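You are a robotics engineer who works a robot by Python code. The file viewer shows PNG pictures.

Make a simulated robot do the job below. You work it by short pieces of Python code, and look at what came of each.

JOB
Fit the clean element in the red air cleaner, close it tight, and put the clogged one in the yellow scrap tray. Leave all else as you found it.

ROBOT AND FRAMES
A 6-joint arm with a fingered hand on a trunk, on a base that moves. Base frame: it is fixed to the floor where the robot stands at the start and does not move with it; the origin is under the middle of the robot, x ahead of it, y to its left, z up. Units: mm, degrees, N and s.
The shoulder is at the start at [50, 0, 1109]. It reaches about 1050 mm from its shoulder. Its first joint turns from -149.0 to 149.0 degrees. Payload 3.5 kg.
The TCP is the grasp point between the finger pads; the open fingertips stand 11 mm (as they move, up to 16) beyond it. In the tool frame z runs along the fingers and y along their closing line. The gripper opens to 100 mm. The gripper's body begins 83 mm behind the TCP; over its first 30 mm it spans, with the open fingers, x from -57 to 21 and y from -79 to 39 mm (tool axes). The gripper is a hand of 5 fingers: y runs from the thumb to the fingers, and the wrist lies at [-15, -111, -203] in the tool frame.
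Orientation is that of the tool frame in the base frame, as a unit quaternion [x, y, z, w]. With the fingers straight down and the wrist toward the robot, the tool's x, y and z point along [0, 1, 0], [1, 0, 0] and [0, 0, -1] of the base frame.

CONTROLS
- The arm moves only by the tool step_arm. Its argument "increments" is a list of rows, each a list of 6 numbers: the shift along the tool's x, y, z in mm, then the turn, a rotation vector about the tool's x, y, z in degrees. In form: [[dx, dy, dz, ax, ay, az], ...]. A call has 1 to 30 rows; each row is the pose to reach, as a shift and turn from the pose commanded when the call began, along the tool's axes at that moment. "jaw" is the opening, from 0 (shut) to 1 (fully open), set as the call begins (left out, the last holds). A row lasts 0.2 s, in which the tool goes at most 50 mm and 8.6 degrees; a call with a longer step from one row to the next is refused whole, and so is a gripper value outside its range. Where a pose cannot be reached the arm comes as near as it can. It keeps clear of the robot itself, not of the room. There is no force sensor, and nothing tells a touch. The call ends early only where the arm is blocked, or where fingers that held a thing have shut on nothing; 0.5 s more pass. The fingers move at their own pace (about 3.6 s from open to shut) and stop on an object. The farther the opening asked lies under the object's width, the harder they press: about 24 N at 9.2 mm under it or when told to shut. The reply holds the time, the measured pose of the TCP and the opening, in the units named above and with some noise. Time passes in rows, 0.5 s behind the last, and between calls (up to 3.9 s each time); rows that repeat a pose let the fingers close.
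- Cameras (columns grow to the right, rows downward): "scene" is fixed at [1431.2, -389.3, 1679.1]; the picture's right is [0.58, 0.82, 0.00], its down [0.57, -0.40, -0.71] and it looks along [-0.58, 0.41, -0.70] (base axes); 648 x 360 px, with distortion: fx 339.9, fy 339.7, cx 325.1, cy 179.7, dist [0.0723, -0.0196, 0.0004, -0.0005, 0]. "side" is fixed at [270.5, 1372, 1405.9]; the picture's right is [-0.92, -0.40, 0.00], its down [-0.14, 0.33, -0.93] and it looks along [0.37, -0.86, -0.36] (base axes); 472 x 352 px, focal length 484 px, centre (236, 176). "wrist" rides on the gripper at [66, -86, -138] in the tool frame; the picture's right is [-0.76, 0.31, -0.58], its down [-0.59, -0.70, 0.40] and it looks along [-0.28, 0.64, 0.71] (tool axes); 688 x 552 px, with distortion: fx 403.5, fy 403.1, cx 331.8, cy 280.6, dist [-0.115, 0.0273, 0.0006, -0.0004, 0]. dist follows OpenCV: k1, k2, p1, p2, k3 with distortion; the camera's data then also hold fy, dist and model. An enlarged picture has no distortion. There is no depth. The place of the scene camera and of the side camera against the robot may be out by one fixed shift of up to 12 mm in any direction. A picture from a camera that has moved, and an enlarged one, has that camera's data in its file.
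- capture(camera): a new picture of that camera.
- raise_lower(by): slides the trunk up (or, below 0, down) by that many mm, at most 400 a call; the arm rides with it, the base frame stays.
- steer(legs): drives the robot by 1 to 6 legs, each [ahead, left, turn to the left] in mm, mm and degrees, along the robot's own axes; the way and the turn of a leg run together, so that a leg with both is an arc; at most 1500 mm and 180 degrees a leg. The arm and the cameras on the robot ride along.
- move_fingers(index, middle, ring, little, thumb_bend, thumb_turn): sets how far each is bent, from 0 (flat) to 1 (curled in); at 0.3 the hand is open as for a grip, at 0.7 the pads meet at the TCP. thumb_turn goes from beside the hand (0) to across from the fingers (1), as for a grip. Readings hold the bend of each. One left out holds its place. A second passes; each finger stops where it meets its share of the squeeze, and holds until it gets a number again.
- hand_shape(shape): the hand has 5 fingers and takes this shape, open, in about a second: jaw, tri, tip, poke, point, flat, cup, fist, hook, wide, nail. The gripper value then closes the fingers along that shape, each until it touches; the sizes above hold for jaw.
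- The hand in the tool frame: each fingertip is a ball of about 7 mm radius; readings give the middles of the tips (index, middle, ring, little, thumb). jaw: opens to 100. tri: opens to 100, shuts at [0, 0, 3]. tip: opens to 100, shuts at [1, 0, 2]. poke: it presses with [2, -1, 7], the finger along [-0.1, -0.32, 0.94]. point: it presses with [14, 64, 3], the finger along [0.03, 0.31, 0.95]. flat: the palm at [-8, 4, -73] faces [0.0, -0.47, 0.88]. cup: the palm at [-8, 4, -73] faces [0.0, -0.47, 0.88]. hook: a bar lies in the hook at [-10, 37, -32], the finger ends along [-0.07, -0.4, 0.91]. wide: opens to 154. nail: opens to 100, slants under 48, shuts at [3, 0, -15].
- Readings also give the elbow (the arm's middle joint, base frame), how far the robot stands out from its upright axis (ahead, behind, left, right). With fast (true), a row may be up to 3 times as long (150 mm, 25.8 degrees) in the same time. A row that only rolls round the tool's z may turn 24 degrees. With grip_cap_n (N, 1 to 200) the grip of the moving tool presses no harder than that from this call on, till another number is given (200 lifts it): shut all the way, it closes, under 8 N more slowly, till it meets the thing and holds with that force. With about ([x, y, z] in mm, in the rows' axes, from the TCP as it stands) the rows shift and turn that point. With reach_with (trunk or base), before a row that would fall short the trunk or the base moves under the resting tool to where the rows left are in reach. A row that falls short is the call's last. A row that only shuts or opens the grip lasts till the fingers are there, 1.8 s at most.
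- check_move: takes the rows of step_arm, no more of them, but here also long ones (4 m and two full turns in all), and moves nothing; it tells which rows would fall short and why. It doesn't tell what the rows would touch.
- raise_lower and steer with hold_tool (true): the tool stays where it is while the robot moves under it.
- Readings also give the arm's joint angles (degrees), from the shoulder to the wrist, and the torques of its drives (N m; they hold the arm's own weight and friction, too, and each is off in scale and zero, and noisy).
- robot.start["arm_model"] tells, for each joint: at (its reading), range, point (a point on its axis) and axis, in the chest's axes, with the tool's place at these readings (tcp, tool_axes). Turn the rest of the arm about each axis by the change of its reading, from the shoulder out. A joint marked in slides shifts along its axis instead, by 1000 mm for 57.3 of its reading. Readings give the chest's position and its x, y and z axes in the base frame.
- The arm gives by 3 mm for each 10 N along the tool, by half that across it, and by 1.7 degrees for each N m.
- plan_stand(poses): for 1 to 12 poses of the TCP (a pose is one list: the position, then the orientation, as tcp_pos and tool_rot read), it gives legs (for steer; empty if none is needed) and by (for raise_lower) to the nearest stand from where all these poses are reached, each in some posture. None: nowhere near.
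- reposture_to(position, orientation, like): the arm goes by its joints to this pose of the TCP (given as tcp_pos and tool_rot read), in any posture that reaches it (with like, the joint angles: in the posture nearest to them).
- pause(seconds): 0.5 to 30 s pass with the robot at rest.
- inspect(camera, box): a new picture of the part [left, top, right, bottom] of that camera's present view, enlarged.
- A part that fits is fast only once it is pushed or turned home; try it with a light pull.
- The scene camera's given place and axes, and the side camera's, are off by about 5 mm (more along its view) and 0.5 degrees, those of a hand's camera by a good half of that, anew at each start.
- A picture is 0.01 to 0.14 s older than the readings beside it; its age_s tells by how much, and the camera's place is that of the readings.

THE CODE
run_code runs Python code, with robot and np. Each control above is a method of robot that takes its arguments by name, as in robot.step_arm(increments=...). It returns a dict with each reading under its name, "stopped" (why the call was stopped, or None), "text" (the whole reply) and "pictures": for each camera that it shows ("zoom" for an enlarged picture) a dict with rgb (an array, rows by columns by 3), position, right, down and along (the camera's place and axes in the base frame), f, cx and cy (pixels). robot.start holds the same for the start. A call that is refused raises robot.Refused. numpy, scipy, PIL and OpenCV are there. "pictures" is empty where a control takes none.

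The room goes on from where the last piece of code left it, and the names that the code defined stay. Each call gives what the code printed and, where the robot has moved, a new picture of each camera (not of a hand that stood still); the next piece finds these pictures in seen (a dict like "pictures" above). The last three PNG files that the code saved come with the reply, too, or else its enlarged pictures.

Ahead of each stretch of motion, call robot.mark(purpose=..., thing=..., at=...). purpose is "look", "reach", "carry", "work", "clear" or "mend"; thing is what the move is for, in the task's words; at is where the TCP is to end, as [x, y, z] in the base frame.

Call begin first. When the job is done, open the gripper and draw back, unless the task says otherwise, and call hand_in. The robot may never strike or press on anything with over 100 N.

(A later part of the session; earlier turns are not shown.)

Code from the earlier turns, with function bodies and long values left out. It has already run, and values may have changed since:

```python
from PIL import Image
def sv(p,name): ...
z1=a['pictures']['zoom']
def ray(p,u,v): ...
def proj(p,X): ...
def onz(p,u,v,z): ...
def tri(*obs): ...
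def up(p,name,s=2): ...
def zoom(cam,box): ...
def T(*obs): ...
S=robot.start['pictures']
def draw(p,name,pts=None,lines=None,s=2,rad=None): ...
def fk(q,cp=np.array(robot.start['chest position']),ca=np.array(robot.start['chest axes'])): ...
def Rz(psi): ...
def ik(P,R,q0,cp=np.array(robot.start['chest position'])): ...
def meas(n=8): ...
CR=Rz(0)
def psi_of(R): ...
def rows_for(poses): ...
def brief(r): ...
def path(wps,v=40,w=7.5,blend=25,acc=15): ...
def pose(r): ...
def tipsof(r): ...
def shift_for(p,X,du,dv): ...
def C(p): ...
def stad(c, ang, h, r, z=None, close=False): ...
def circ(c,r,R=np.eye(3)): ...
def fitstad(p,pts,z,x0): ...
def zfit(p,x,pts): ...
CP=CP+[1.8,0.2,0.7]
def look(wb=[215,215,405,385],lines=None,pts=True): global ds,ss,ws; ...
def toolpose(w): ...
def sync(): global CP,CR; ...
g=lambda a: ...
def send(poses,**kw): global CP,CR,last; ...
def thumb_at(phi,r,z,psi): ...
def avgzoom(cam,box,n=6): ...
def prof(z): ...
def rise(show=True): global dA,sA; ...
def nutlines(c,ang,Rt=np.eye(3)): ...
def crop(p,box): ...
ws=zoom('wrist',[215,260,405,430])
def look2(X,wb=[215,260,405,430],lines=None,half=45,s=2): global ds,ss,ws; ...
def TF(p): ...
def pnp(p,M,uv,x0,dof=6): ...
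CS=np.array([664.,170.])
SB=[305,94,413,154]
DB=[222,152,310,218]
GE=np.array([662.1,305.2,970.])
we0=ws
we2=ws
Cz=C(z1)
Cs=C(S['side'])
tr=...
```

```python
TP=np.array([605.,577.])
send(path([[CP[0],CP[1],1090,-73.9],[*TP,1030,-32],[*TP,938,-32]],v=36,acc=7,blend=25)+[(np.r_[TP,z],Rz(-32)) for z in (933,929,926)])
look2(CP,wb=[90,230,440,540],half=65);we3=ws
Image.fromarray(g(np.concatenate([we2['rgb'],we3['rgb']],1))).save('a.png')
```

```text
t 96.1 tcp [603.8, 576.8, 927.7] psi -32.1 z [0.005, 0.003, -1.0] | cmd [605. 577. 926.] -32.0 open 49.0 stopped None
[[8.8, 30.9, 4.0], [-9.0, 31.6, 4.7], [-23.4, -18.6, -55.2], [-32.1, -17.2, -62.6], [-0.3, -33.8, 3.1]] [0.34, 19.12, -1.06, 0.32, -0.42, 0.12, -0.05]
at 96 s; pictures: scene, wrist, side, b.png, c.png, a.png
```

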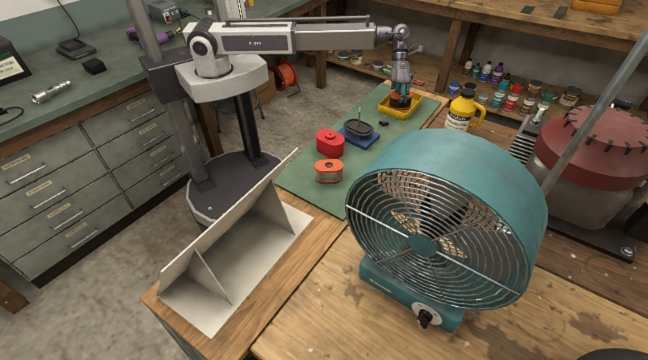

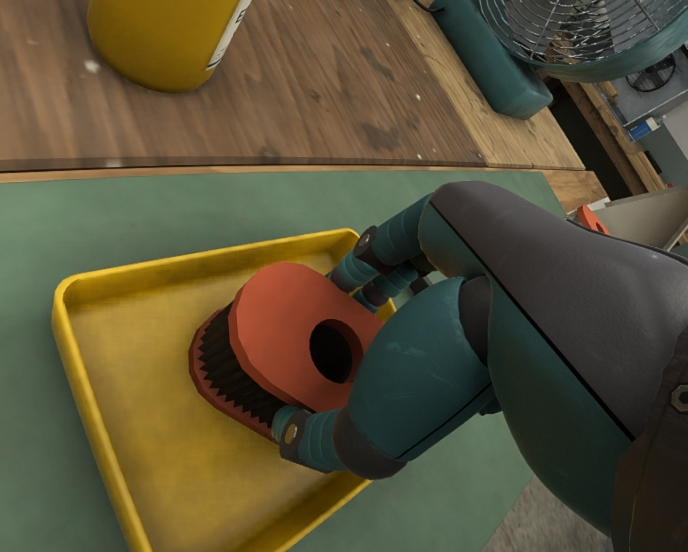

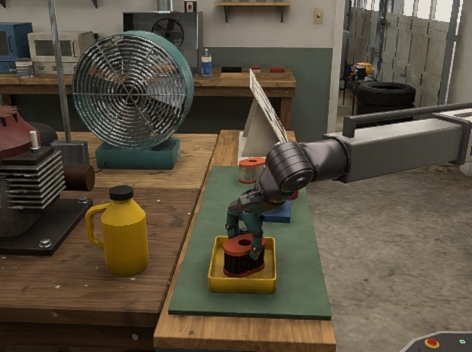

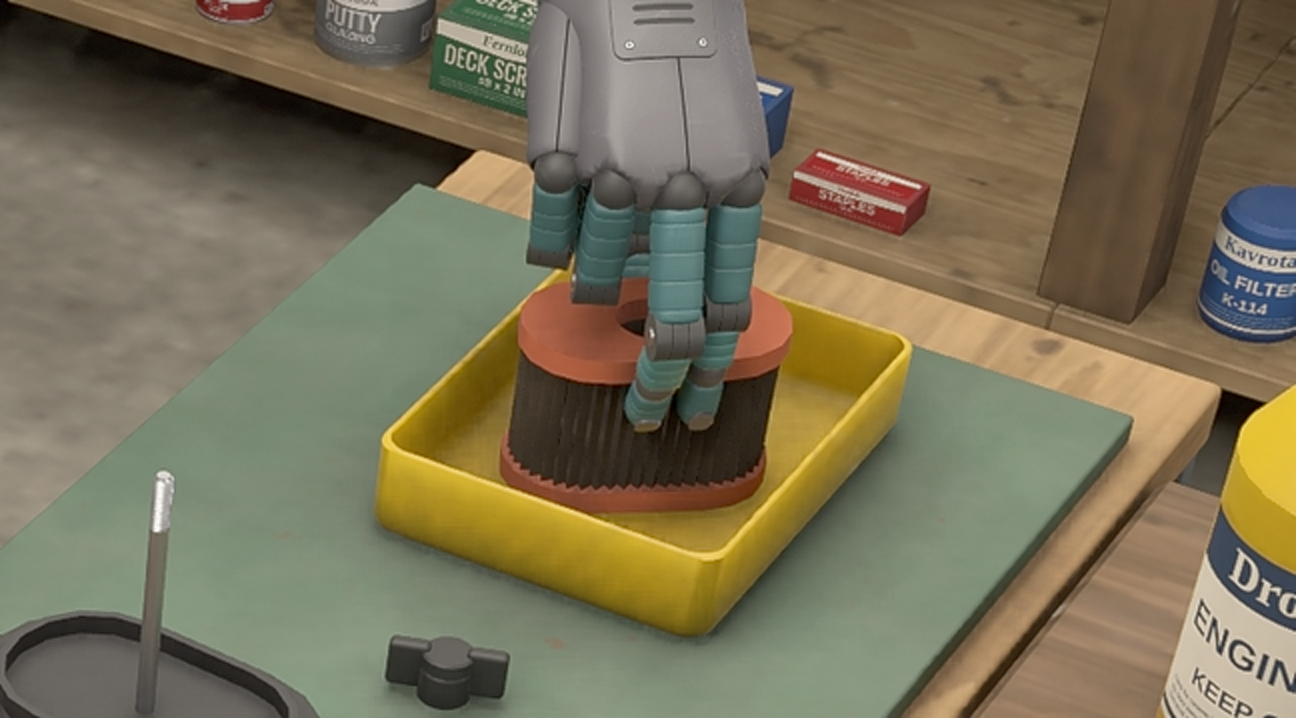

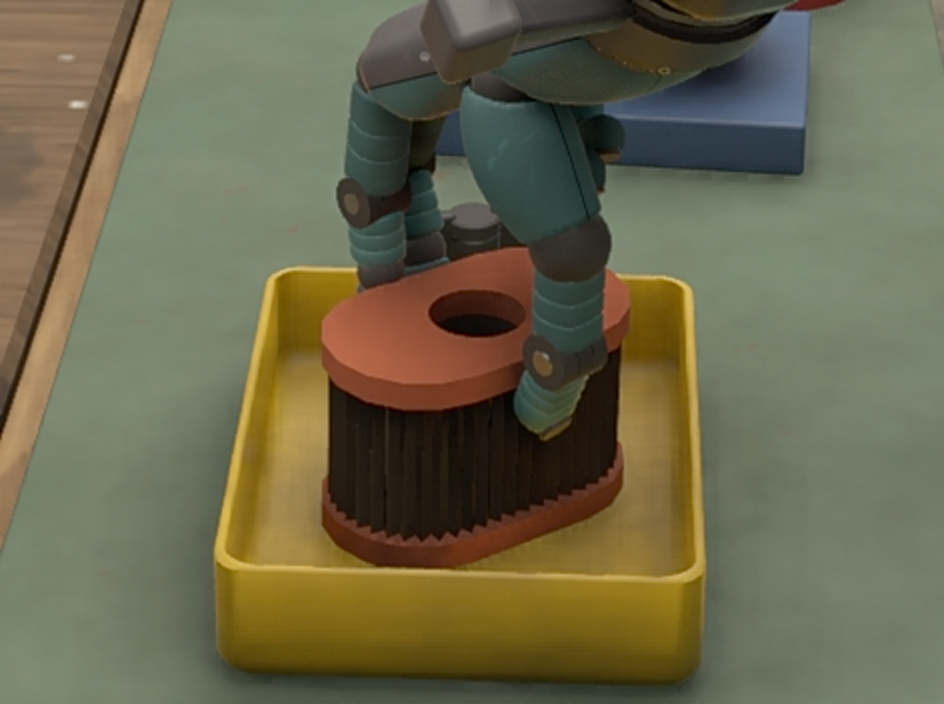

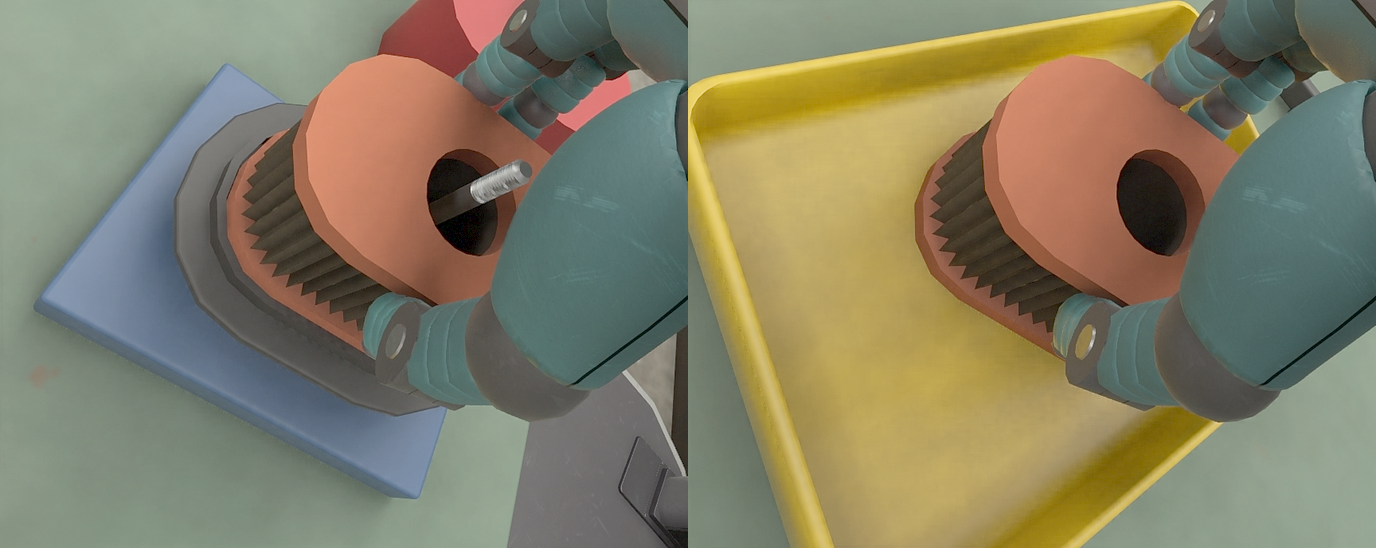

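```python
robot.mark(purpose='clear',thing='clogged element',at=[605,577,985])
send([(CP,CR)],jaw=0.74)
GN=np.array([779.0,86.5,922.])
robot.mark(purpose='reach',thing='clean element',at=GN.tolist())
send(path([[*TP,1000,-32],[650,440,1050,-32],[735,230,1050,-32],[GN[0],GN[1],1010,-31.9],[GN[0],GN[1],958,-31.9]],v=42,acc=10,blend=35),jaw=0.8)
emp_s=avgzoom('scene',SB);emp_d=avgzoom('side',DB)
ws=zoom('wrist',[90,230,440,540]);up(ws,'a.png')
for p,n in((emp_s,'b'),(emp_d,'c')):
    q=dict(p);q['rgb']=g(p['rgb']);up(q,n+'.png')
```

```text
t 97.8 tcp [603.9, 576.8, 927.7] psi -32.1 z [0.005, 0.003, -1.0] | cmd [605. 577. 926.] -32.0 open 74.0 stopped None
t 102.3 tcp [779.6, 87.0, 954.6] psi -32.1 z [-0.002, -0.001, -1.0] | cmd [779.   86.5 958. ] -31.9 open 79.2 stopped None
at 103 s; pictures: scene, wrist, side, a.png, b.png, c.png
```

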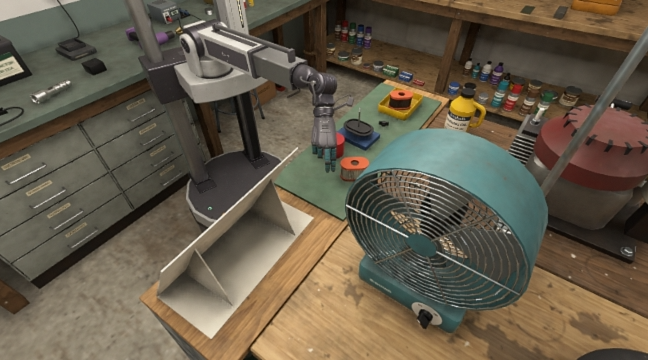

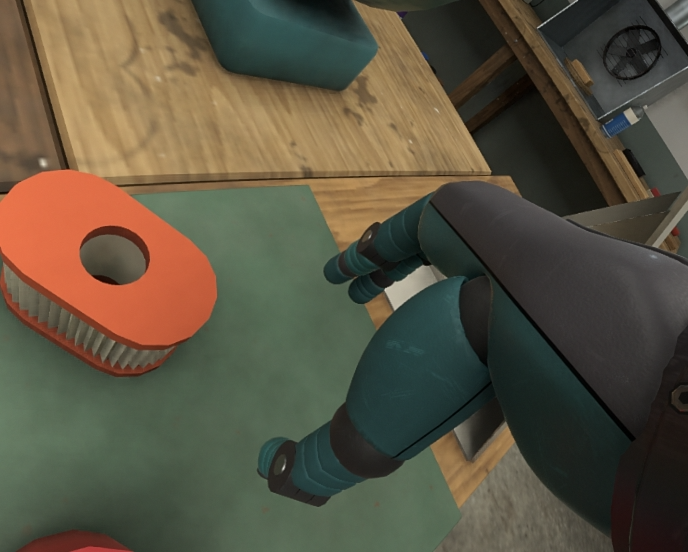

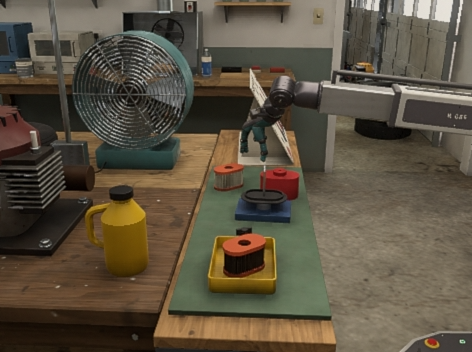

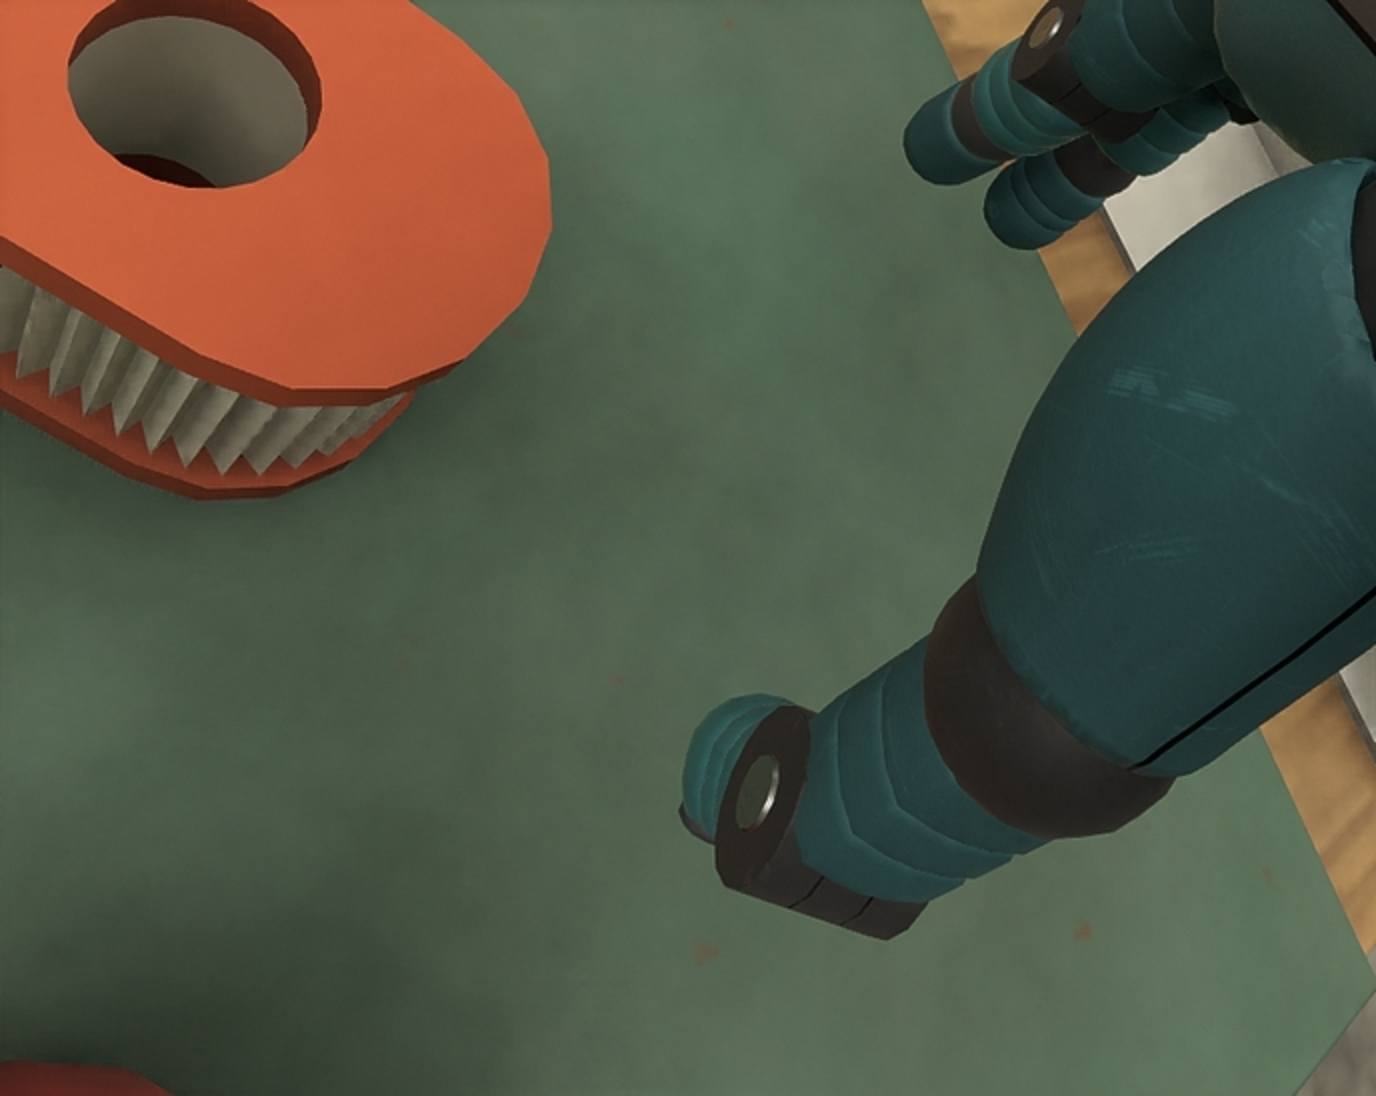

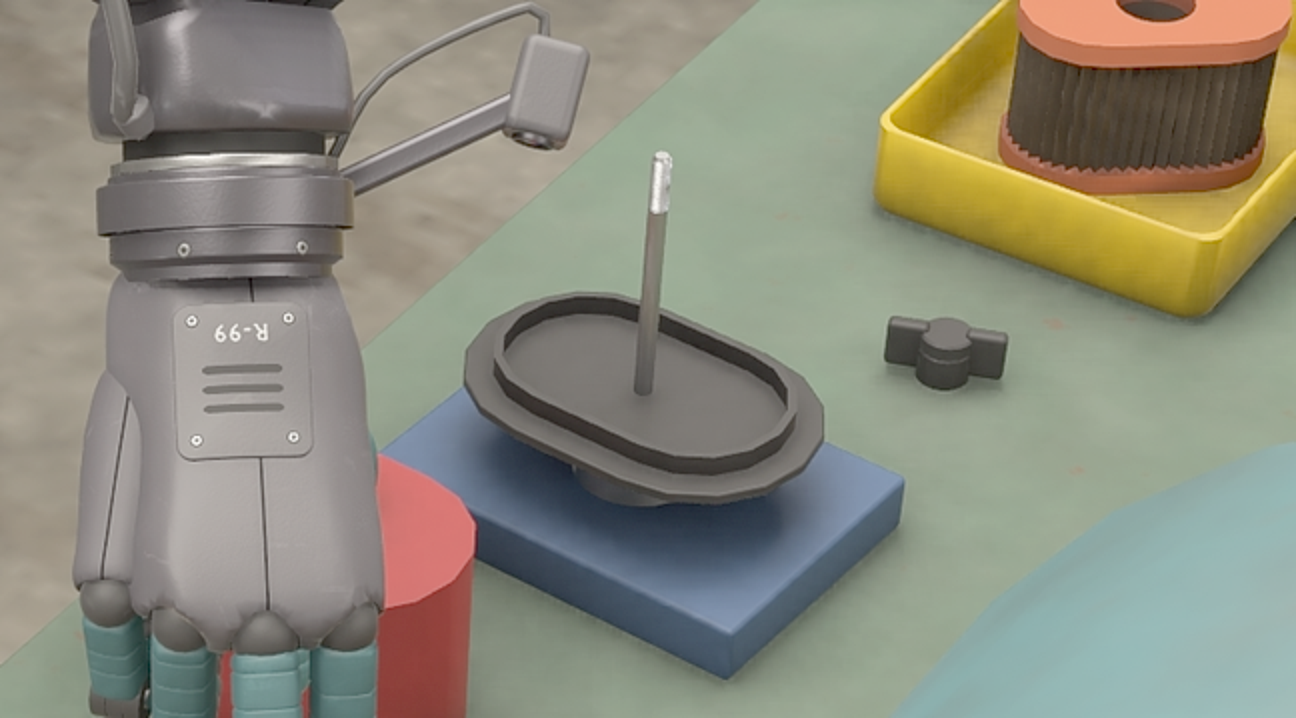

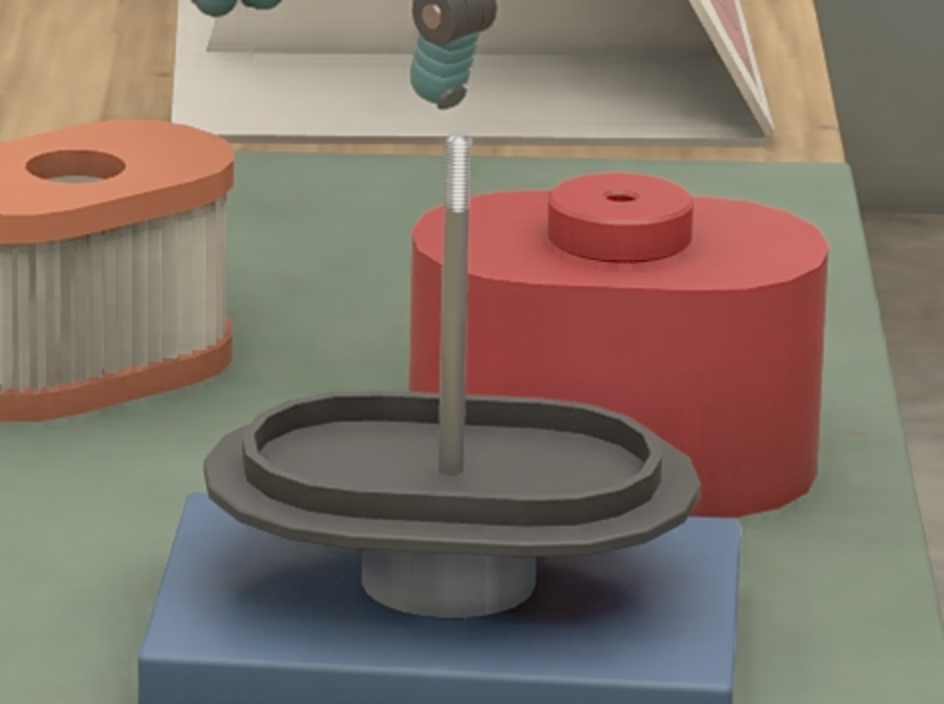

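```python
print(last['text'])
wn=zoom('wrist',[0,160,280,385]);sn=avgzoom('scene',[300,138,408,198]);dn=avgzoom('side',[190,148,270,208])
up(wn,'a.png');up(sn,'b.png')
now=robot.capture(camera='scene')['pictures']['scene']['rgb'];now2=robot.capture(camera='side')['pictures']['side']['rgb']
D1=np.abs(now.astype(int)-S['scene']['rgb']).clip(0,85).astype(np.uint8)*3;D2=np.abs(now2.astype(int)-S['side']['rgb']).clip(0,85).astype(np.uint8)*3
Image.fromarray(np.concatenate([D1[:352],D2,dn['rgb']],1)).save('c.png')
```

```text
t: 102.3
tcp_pos: [779.6, 87.0, 954.6]
tool_rot: [0.875, 0.484, -0.001, 0.0]
opening: 79.2
shape: tri
bend: [0.38, 0.38, 0.94, 0.96, 0.39, 0.99]
fingertips: [[10.1, 46.5, 3.1], [-9.3, 47.0, 4.3], [-23.4, -17.2, -41.5], [-33.6, -16.4, -49.4], [0.0, -48.6, 2.8]]
joint angles: [-11.9, 94.5, 0.0, 9.4, -26.7, -68.4, 48.0]
joint torques: [-0.75, 16.09, -0.8, 1.39, -0.26, 0.63, -0.14]
elbow: [579.2, 109.8, 1152.4]
joints allow a turn about the tool's z of: [80.0, -110.0]
trunk travel left (down, up): [-604.0, 106.0]
robot x, y, heading: [4.9, -0.3, -0.1]
stands out: [837.0, 310.0, 310.0, 310.0]
chest position: [-1.0, 0.9, 1109.2]
chest axes: [[1.0, -0.0001, 0.0005], [0.0001, 1.0, -0.0009], [-0.0005, 0.0009, 1.0]]
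at 103 s; pictures: a.png, b.png, c.png
```

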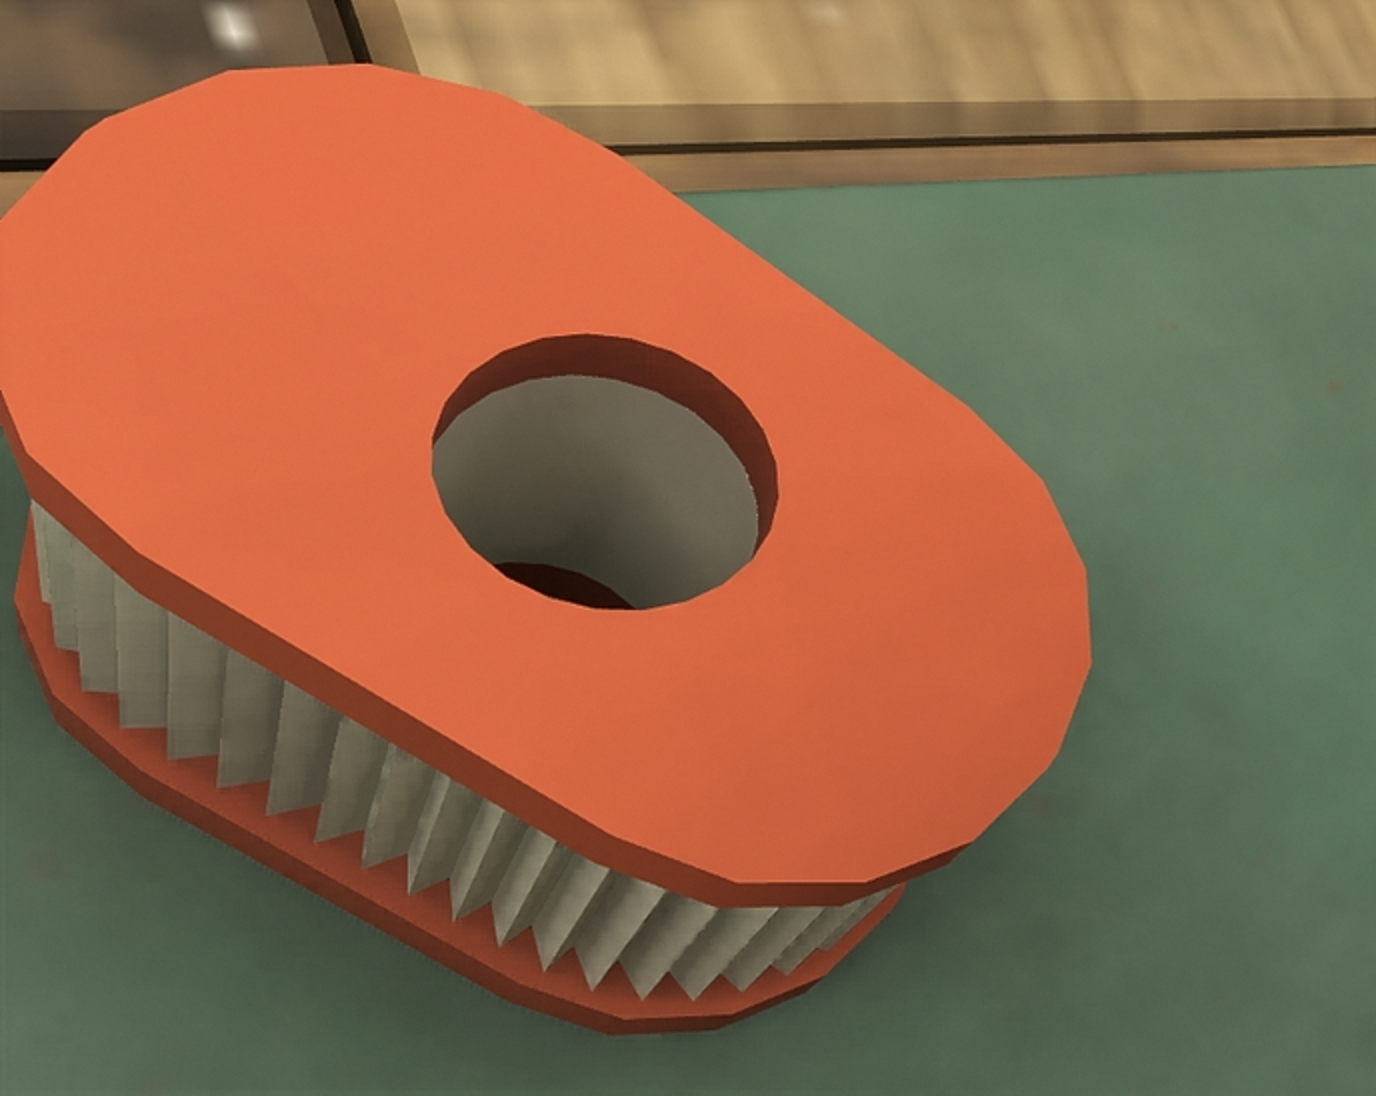

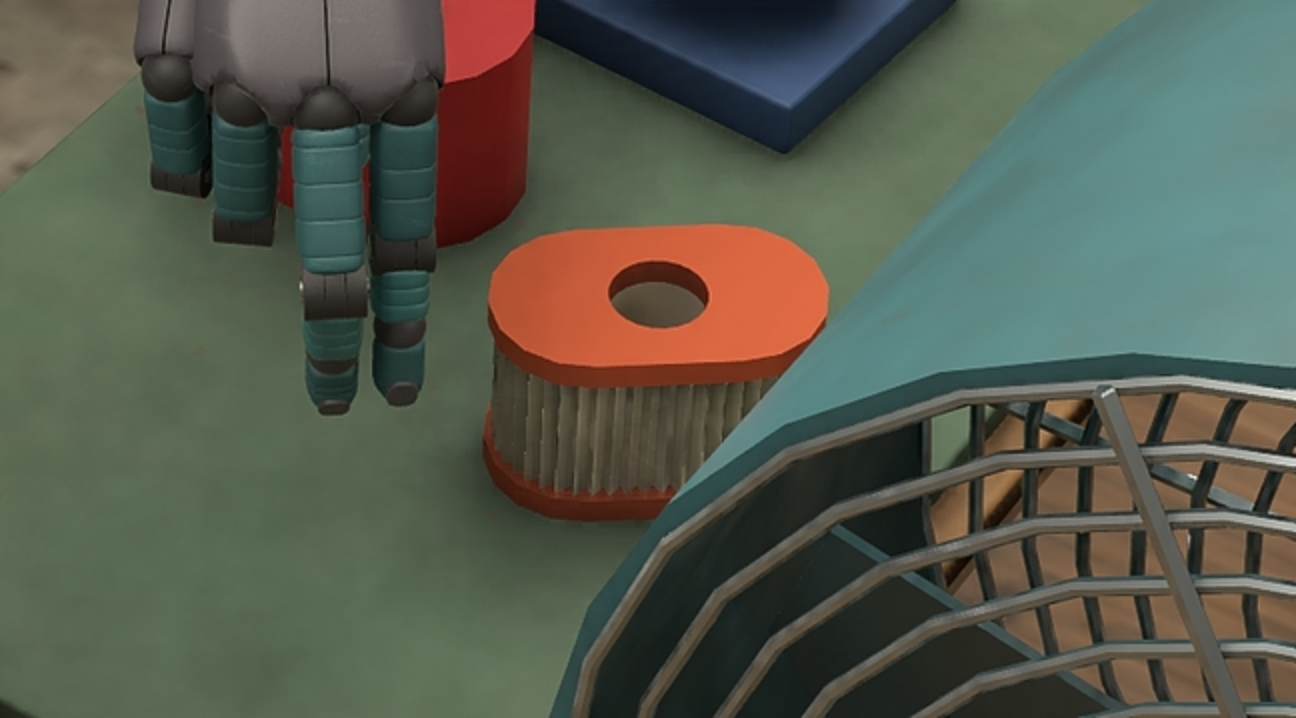

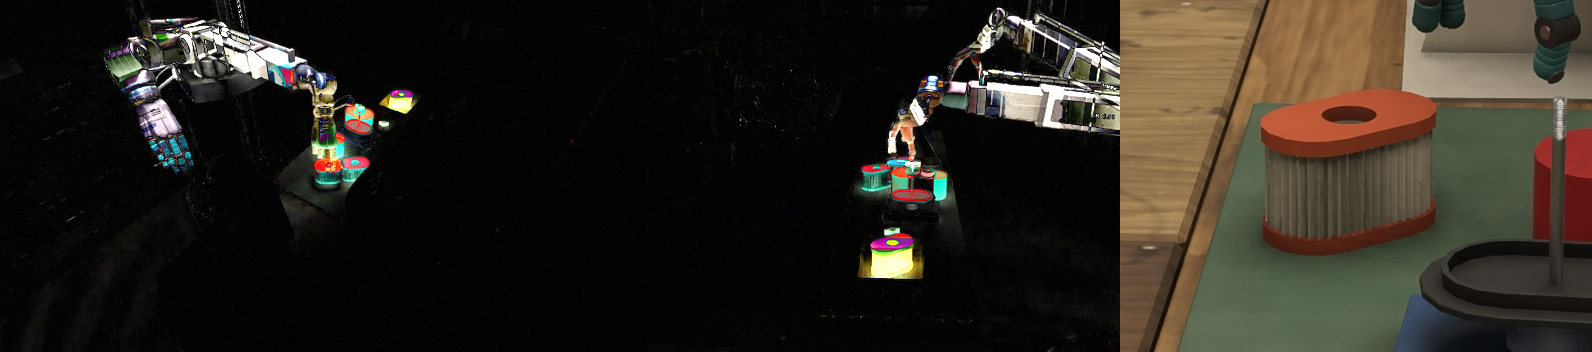

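```python
print('hole',tri((sn,659/2,294/2),(dn,1348-1120,114.5)),tri((sn,659/2,294/2),(dn,1348-1120,114.5),(wn,605/2,468/2)))
ELT=stad([0,0,0],0,19.2,27.7);ELB=stad([0,0,-59],0,19.2,27.7)
top={0:(136,551),1:(25,455),4:(92,125),5:(227,70),6:(366,64),7:(503,95),8:(620,156),9:(968,407),10:(1044,480),11:(1086,568),12:(1091,665),13:(1053,761),14:(975,840),15:(864,882),16:(735,882),17:(612,836)}
bot={0:(143,798),1:(55,722),16:(611,1034),15:(716,1031)}
print(fitstad(wn,top,935,[820,160,58,19,28]))
print(pnp(wn,np.r_[ELT[list(top)],ELB[list(bot)]],list(top.values())+list(bot.values()),[80,0,20]))
top0={0:(751,491),1:(679,419),2:(638,330),3:(632,242),4:(660,163),5:(714,113),6:(779,96),7:(845,106)}
print('old seated',pnp(we0,ELT[list(top0)],list(top0.values()),[0,0,-10],4))
print('fan base corner',tri((seen['wrist'],222,70),(C(S['side']),176,168)))
```

```text
hole (array([821.06, 163.98, 933.68]), [3.6, 3.6]) (array([822.06, 166.56, 934.55]), [5.9, 2.0, 4.5])
(array([825.37, 169.07,  57.92,  19.1 ,  27.38]), np.float64(3.8877332021953634))
(array([94.4 , -3.13, 22.86, -0.  ,  0.08,  0.05]), 3.3)
old seated (array([  0.37,   3.43, -10.02,   0.69]), 1.6)
fan base corner (array([1043.57,   96.26,  877.78]), [1.6, 1.6])
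at 103 s; pictures: none, as the robot has not moved
```

```python
print(onz(sn,659/2,294/2,935),onz(dn,228,114.5,935),onz(emp_d,38,83,935))
GN=np.array([824.6,167.8,923.])
robot.mark(purpose='reach',thing='clean element',at=GN.tolist())
send(path([[GN[0]-5,GN[1]-8,956,-32],[*GN,-32]],v=22,acc=8,blend=25))
look2(CP,wb=[90,230,440,540],half=55);wf0=ws
```

```text
[818.29 162.07 935.  ] [821.2  171.95 935.  ] [820.39 172.08 935.  ]
t 104.7 tcp [824.8, 168.1, 921.9] psi -32.1 z [-0.004, -0.002, -1.0] | cmd [824.6 167.8 923. ] -32.0 open 79.2 stopped None
[[10.1, 46.5, 3.1], [-9.3, 47.0, 4.3], [-23.4, -17.2, -41.5], [-33.6, -16.4, -49.4], [0.0, -48.6, 2.8]] [-0.25, 18.18, -0.48, -0.57, -0.28, 0.45, -0.1]
at 105 s; pictures: scene, wrist, side, a.png, b.png, c.png
```

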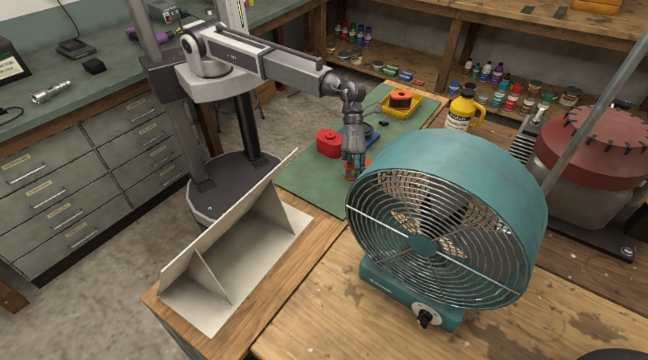

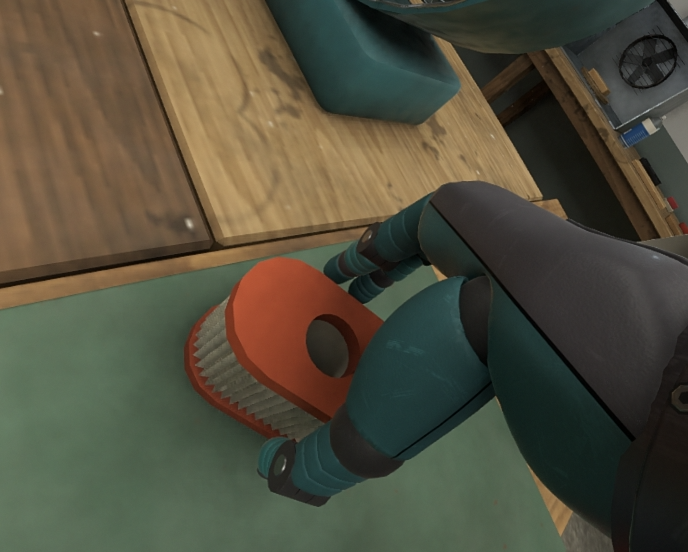

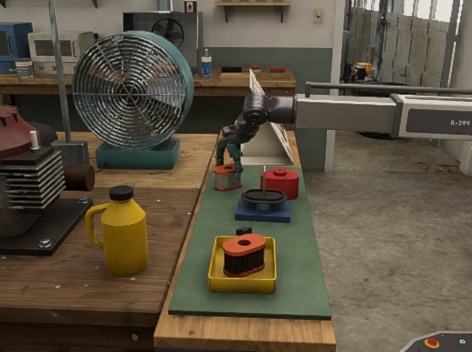

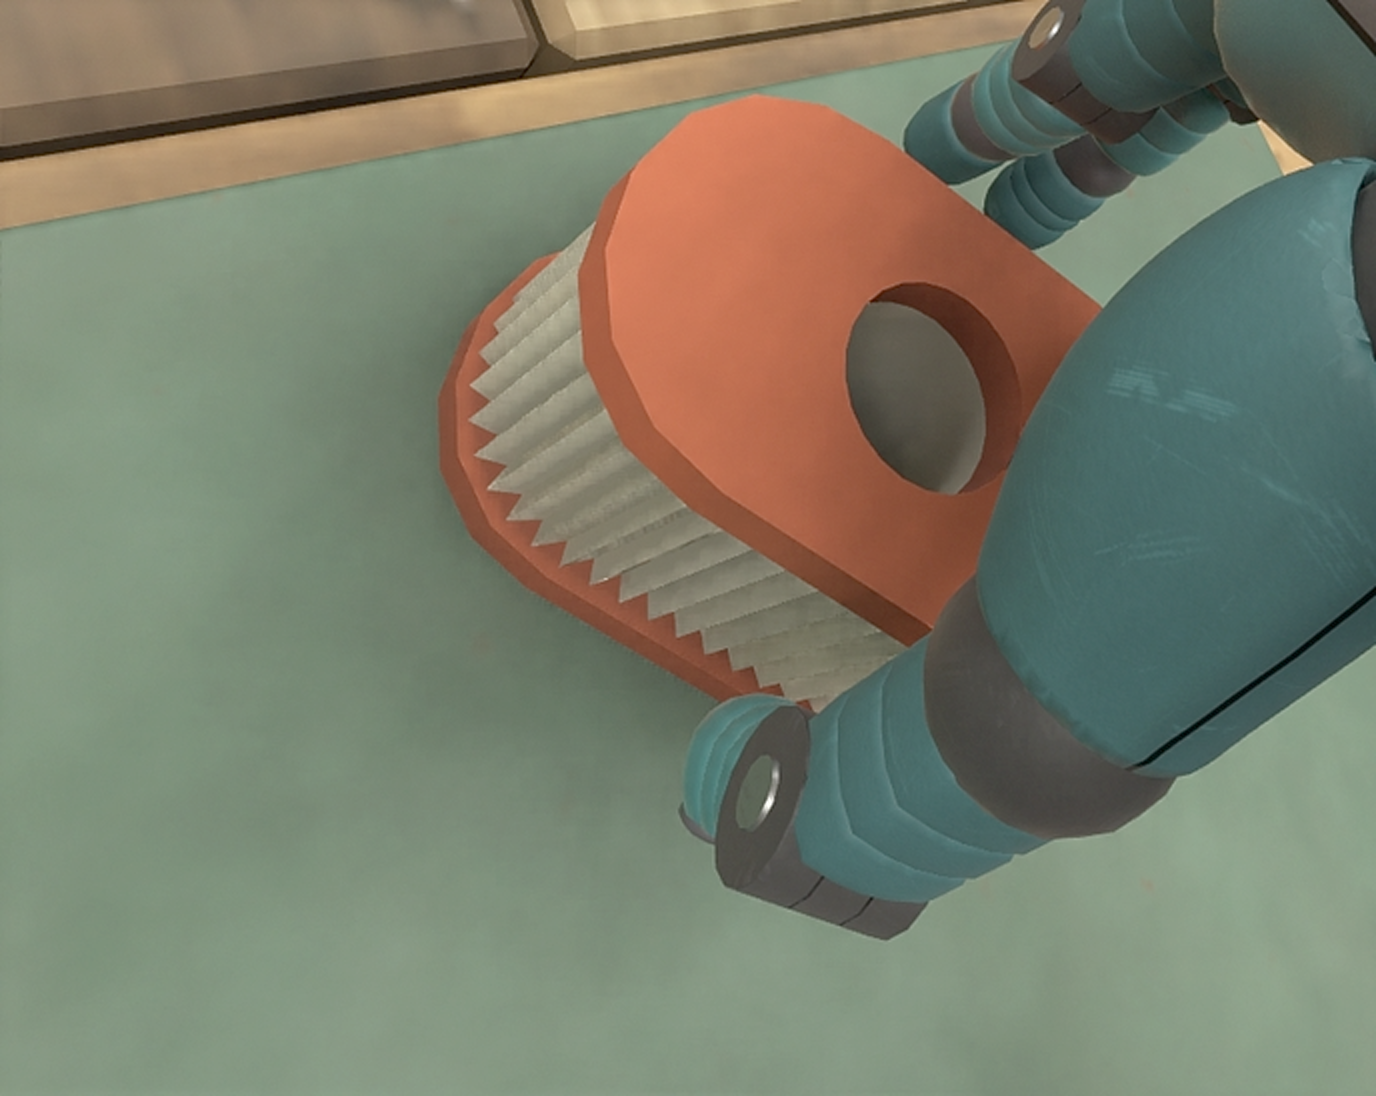

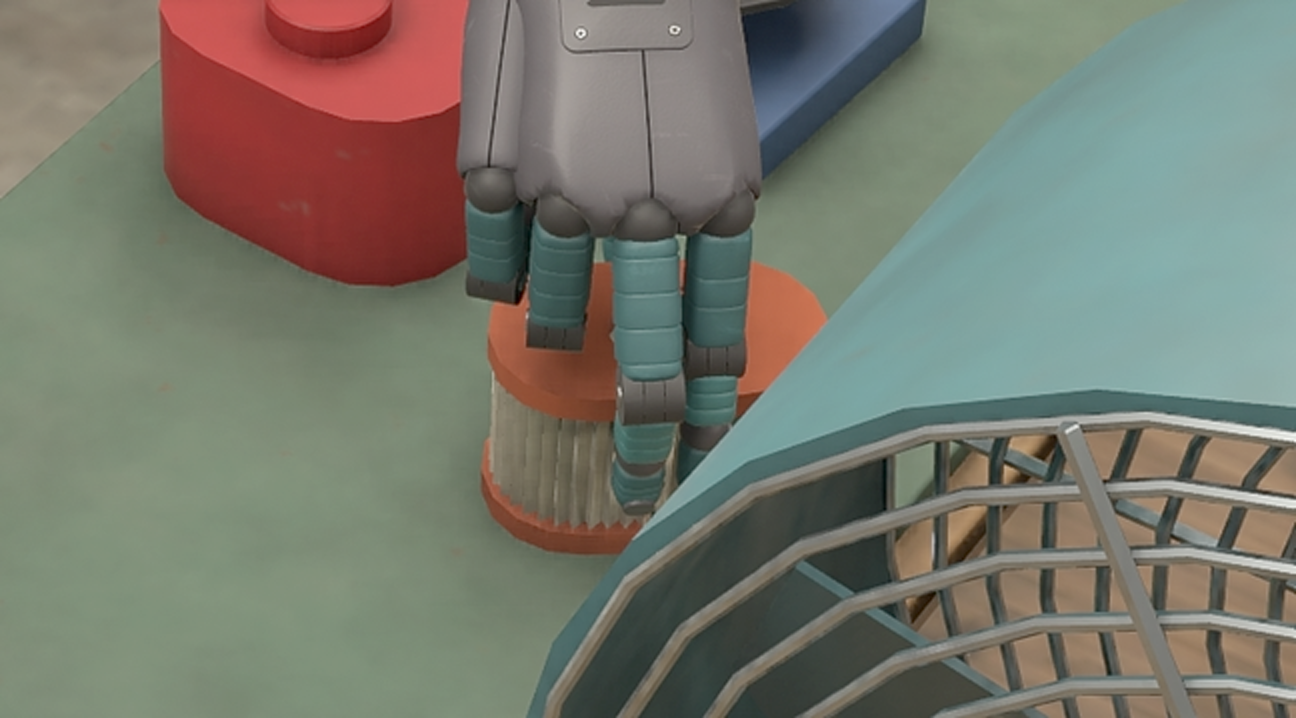

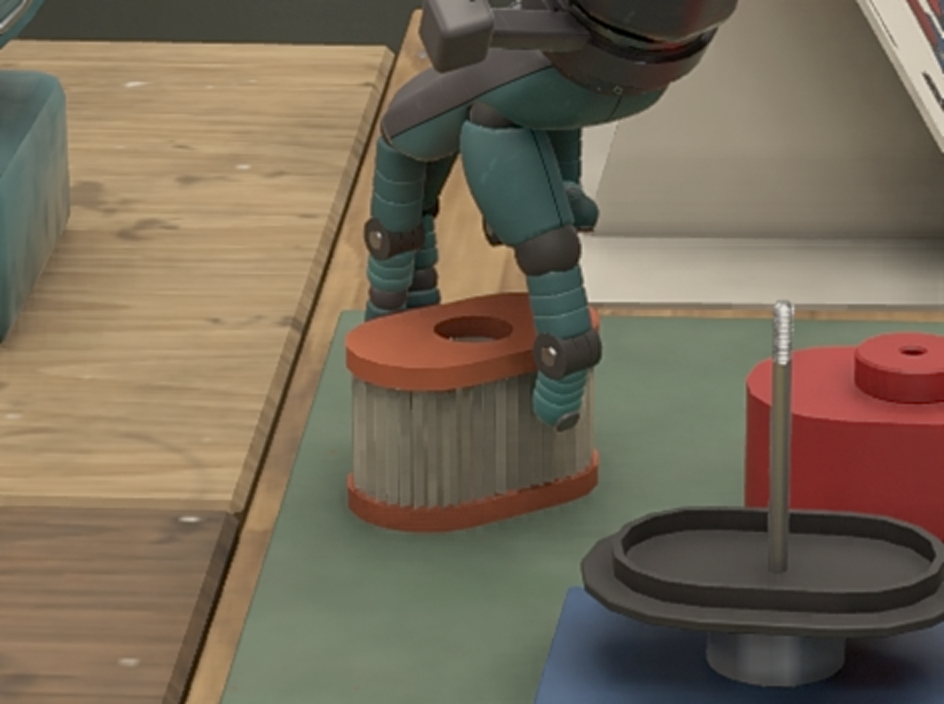

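```python
send([(CP+CR@[0.5,1,0],CR)]*6,jaw=0.40,grip_cap_n=16);print(last['fingertips'])
wf1=zoom('wrist',[90,230,440,540])
robot.mark(purpose='carry',thing='clean element',at=[662,305,972])
send(path([[CP[0],CP[1],1040,-36],[740,240,1084,-56],[662.1,305.2,1080,-73.9],[662.1,305.2,1068,-73.9]],v=34,acc=8,blend=35))
look2(CP-[0,0,70],wb=[90,230,440,540],half=65);wf2=ws
```

```text
t 106.4 tcp [825.6, 167.1, 923.2] psi -32.1 z [-0.001, -0.003, -1.0] | cmd [825.71 167.69 923.  ] -32.0 open 47.9 stopped None
[[8.5, 29.5, 4.0], [-9.0, 31.0, 4.5], [-23.3, -18.2, -48.3], [-30.4, -17.8, -57.3], [0.0, -36.0, 3.2]]
t 109.5 tcp [662.8, 304.4, 1068.2] psi -74.1 z [-0.002, -0.002, -1.0] | cmd [ 662.1  305.2 1068. ] -73.9 open 47.2 stopped None
[[8.5, 29.5, 4.0], [-8.0, 29.3, 3.1], [-23.3, -19.5, -54.1], [-31.7, -17.3, -62.4], [0.3, -36.6, 3.6]] [-0.14, 16.4, -1.35, 5.3, -0.41, -0.1, -0.08]
at 110 s; pictures: scene, wrist, side, a.png, b.png, c.png
```

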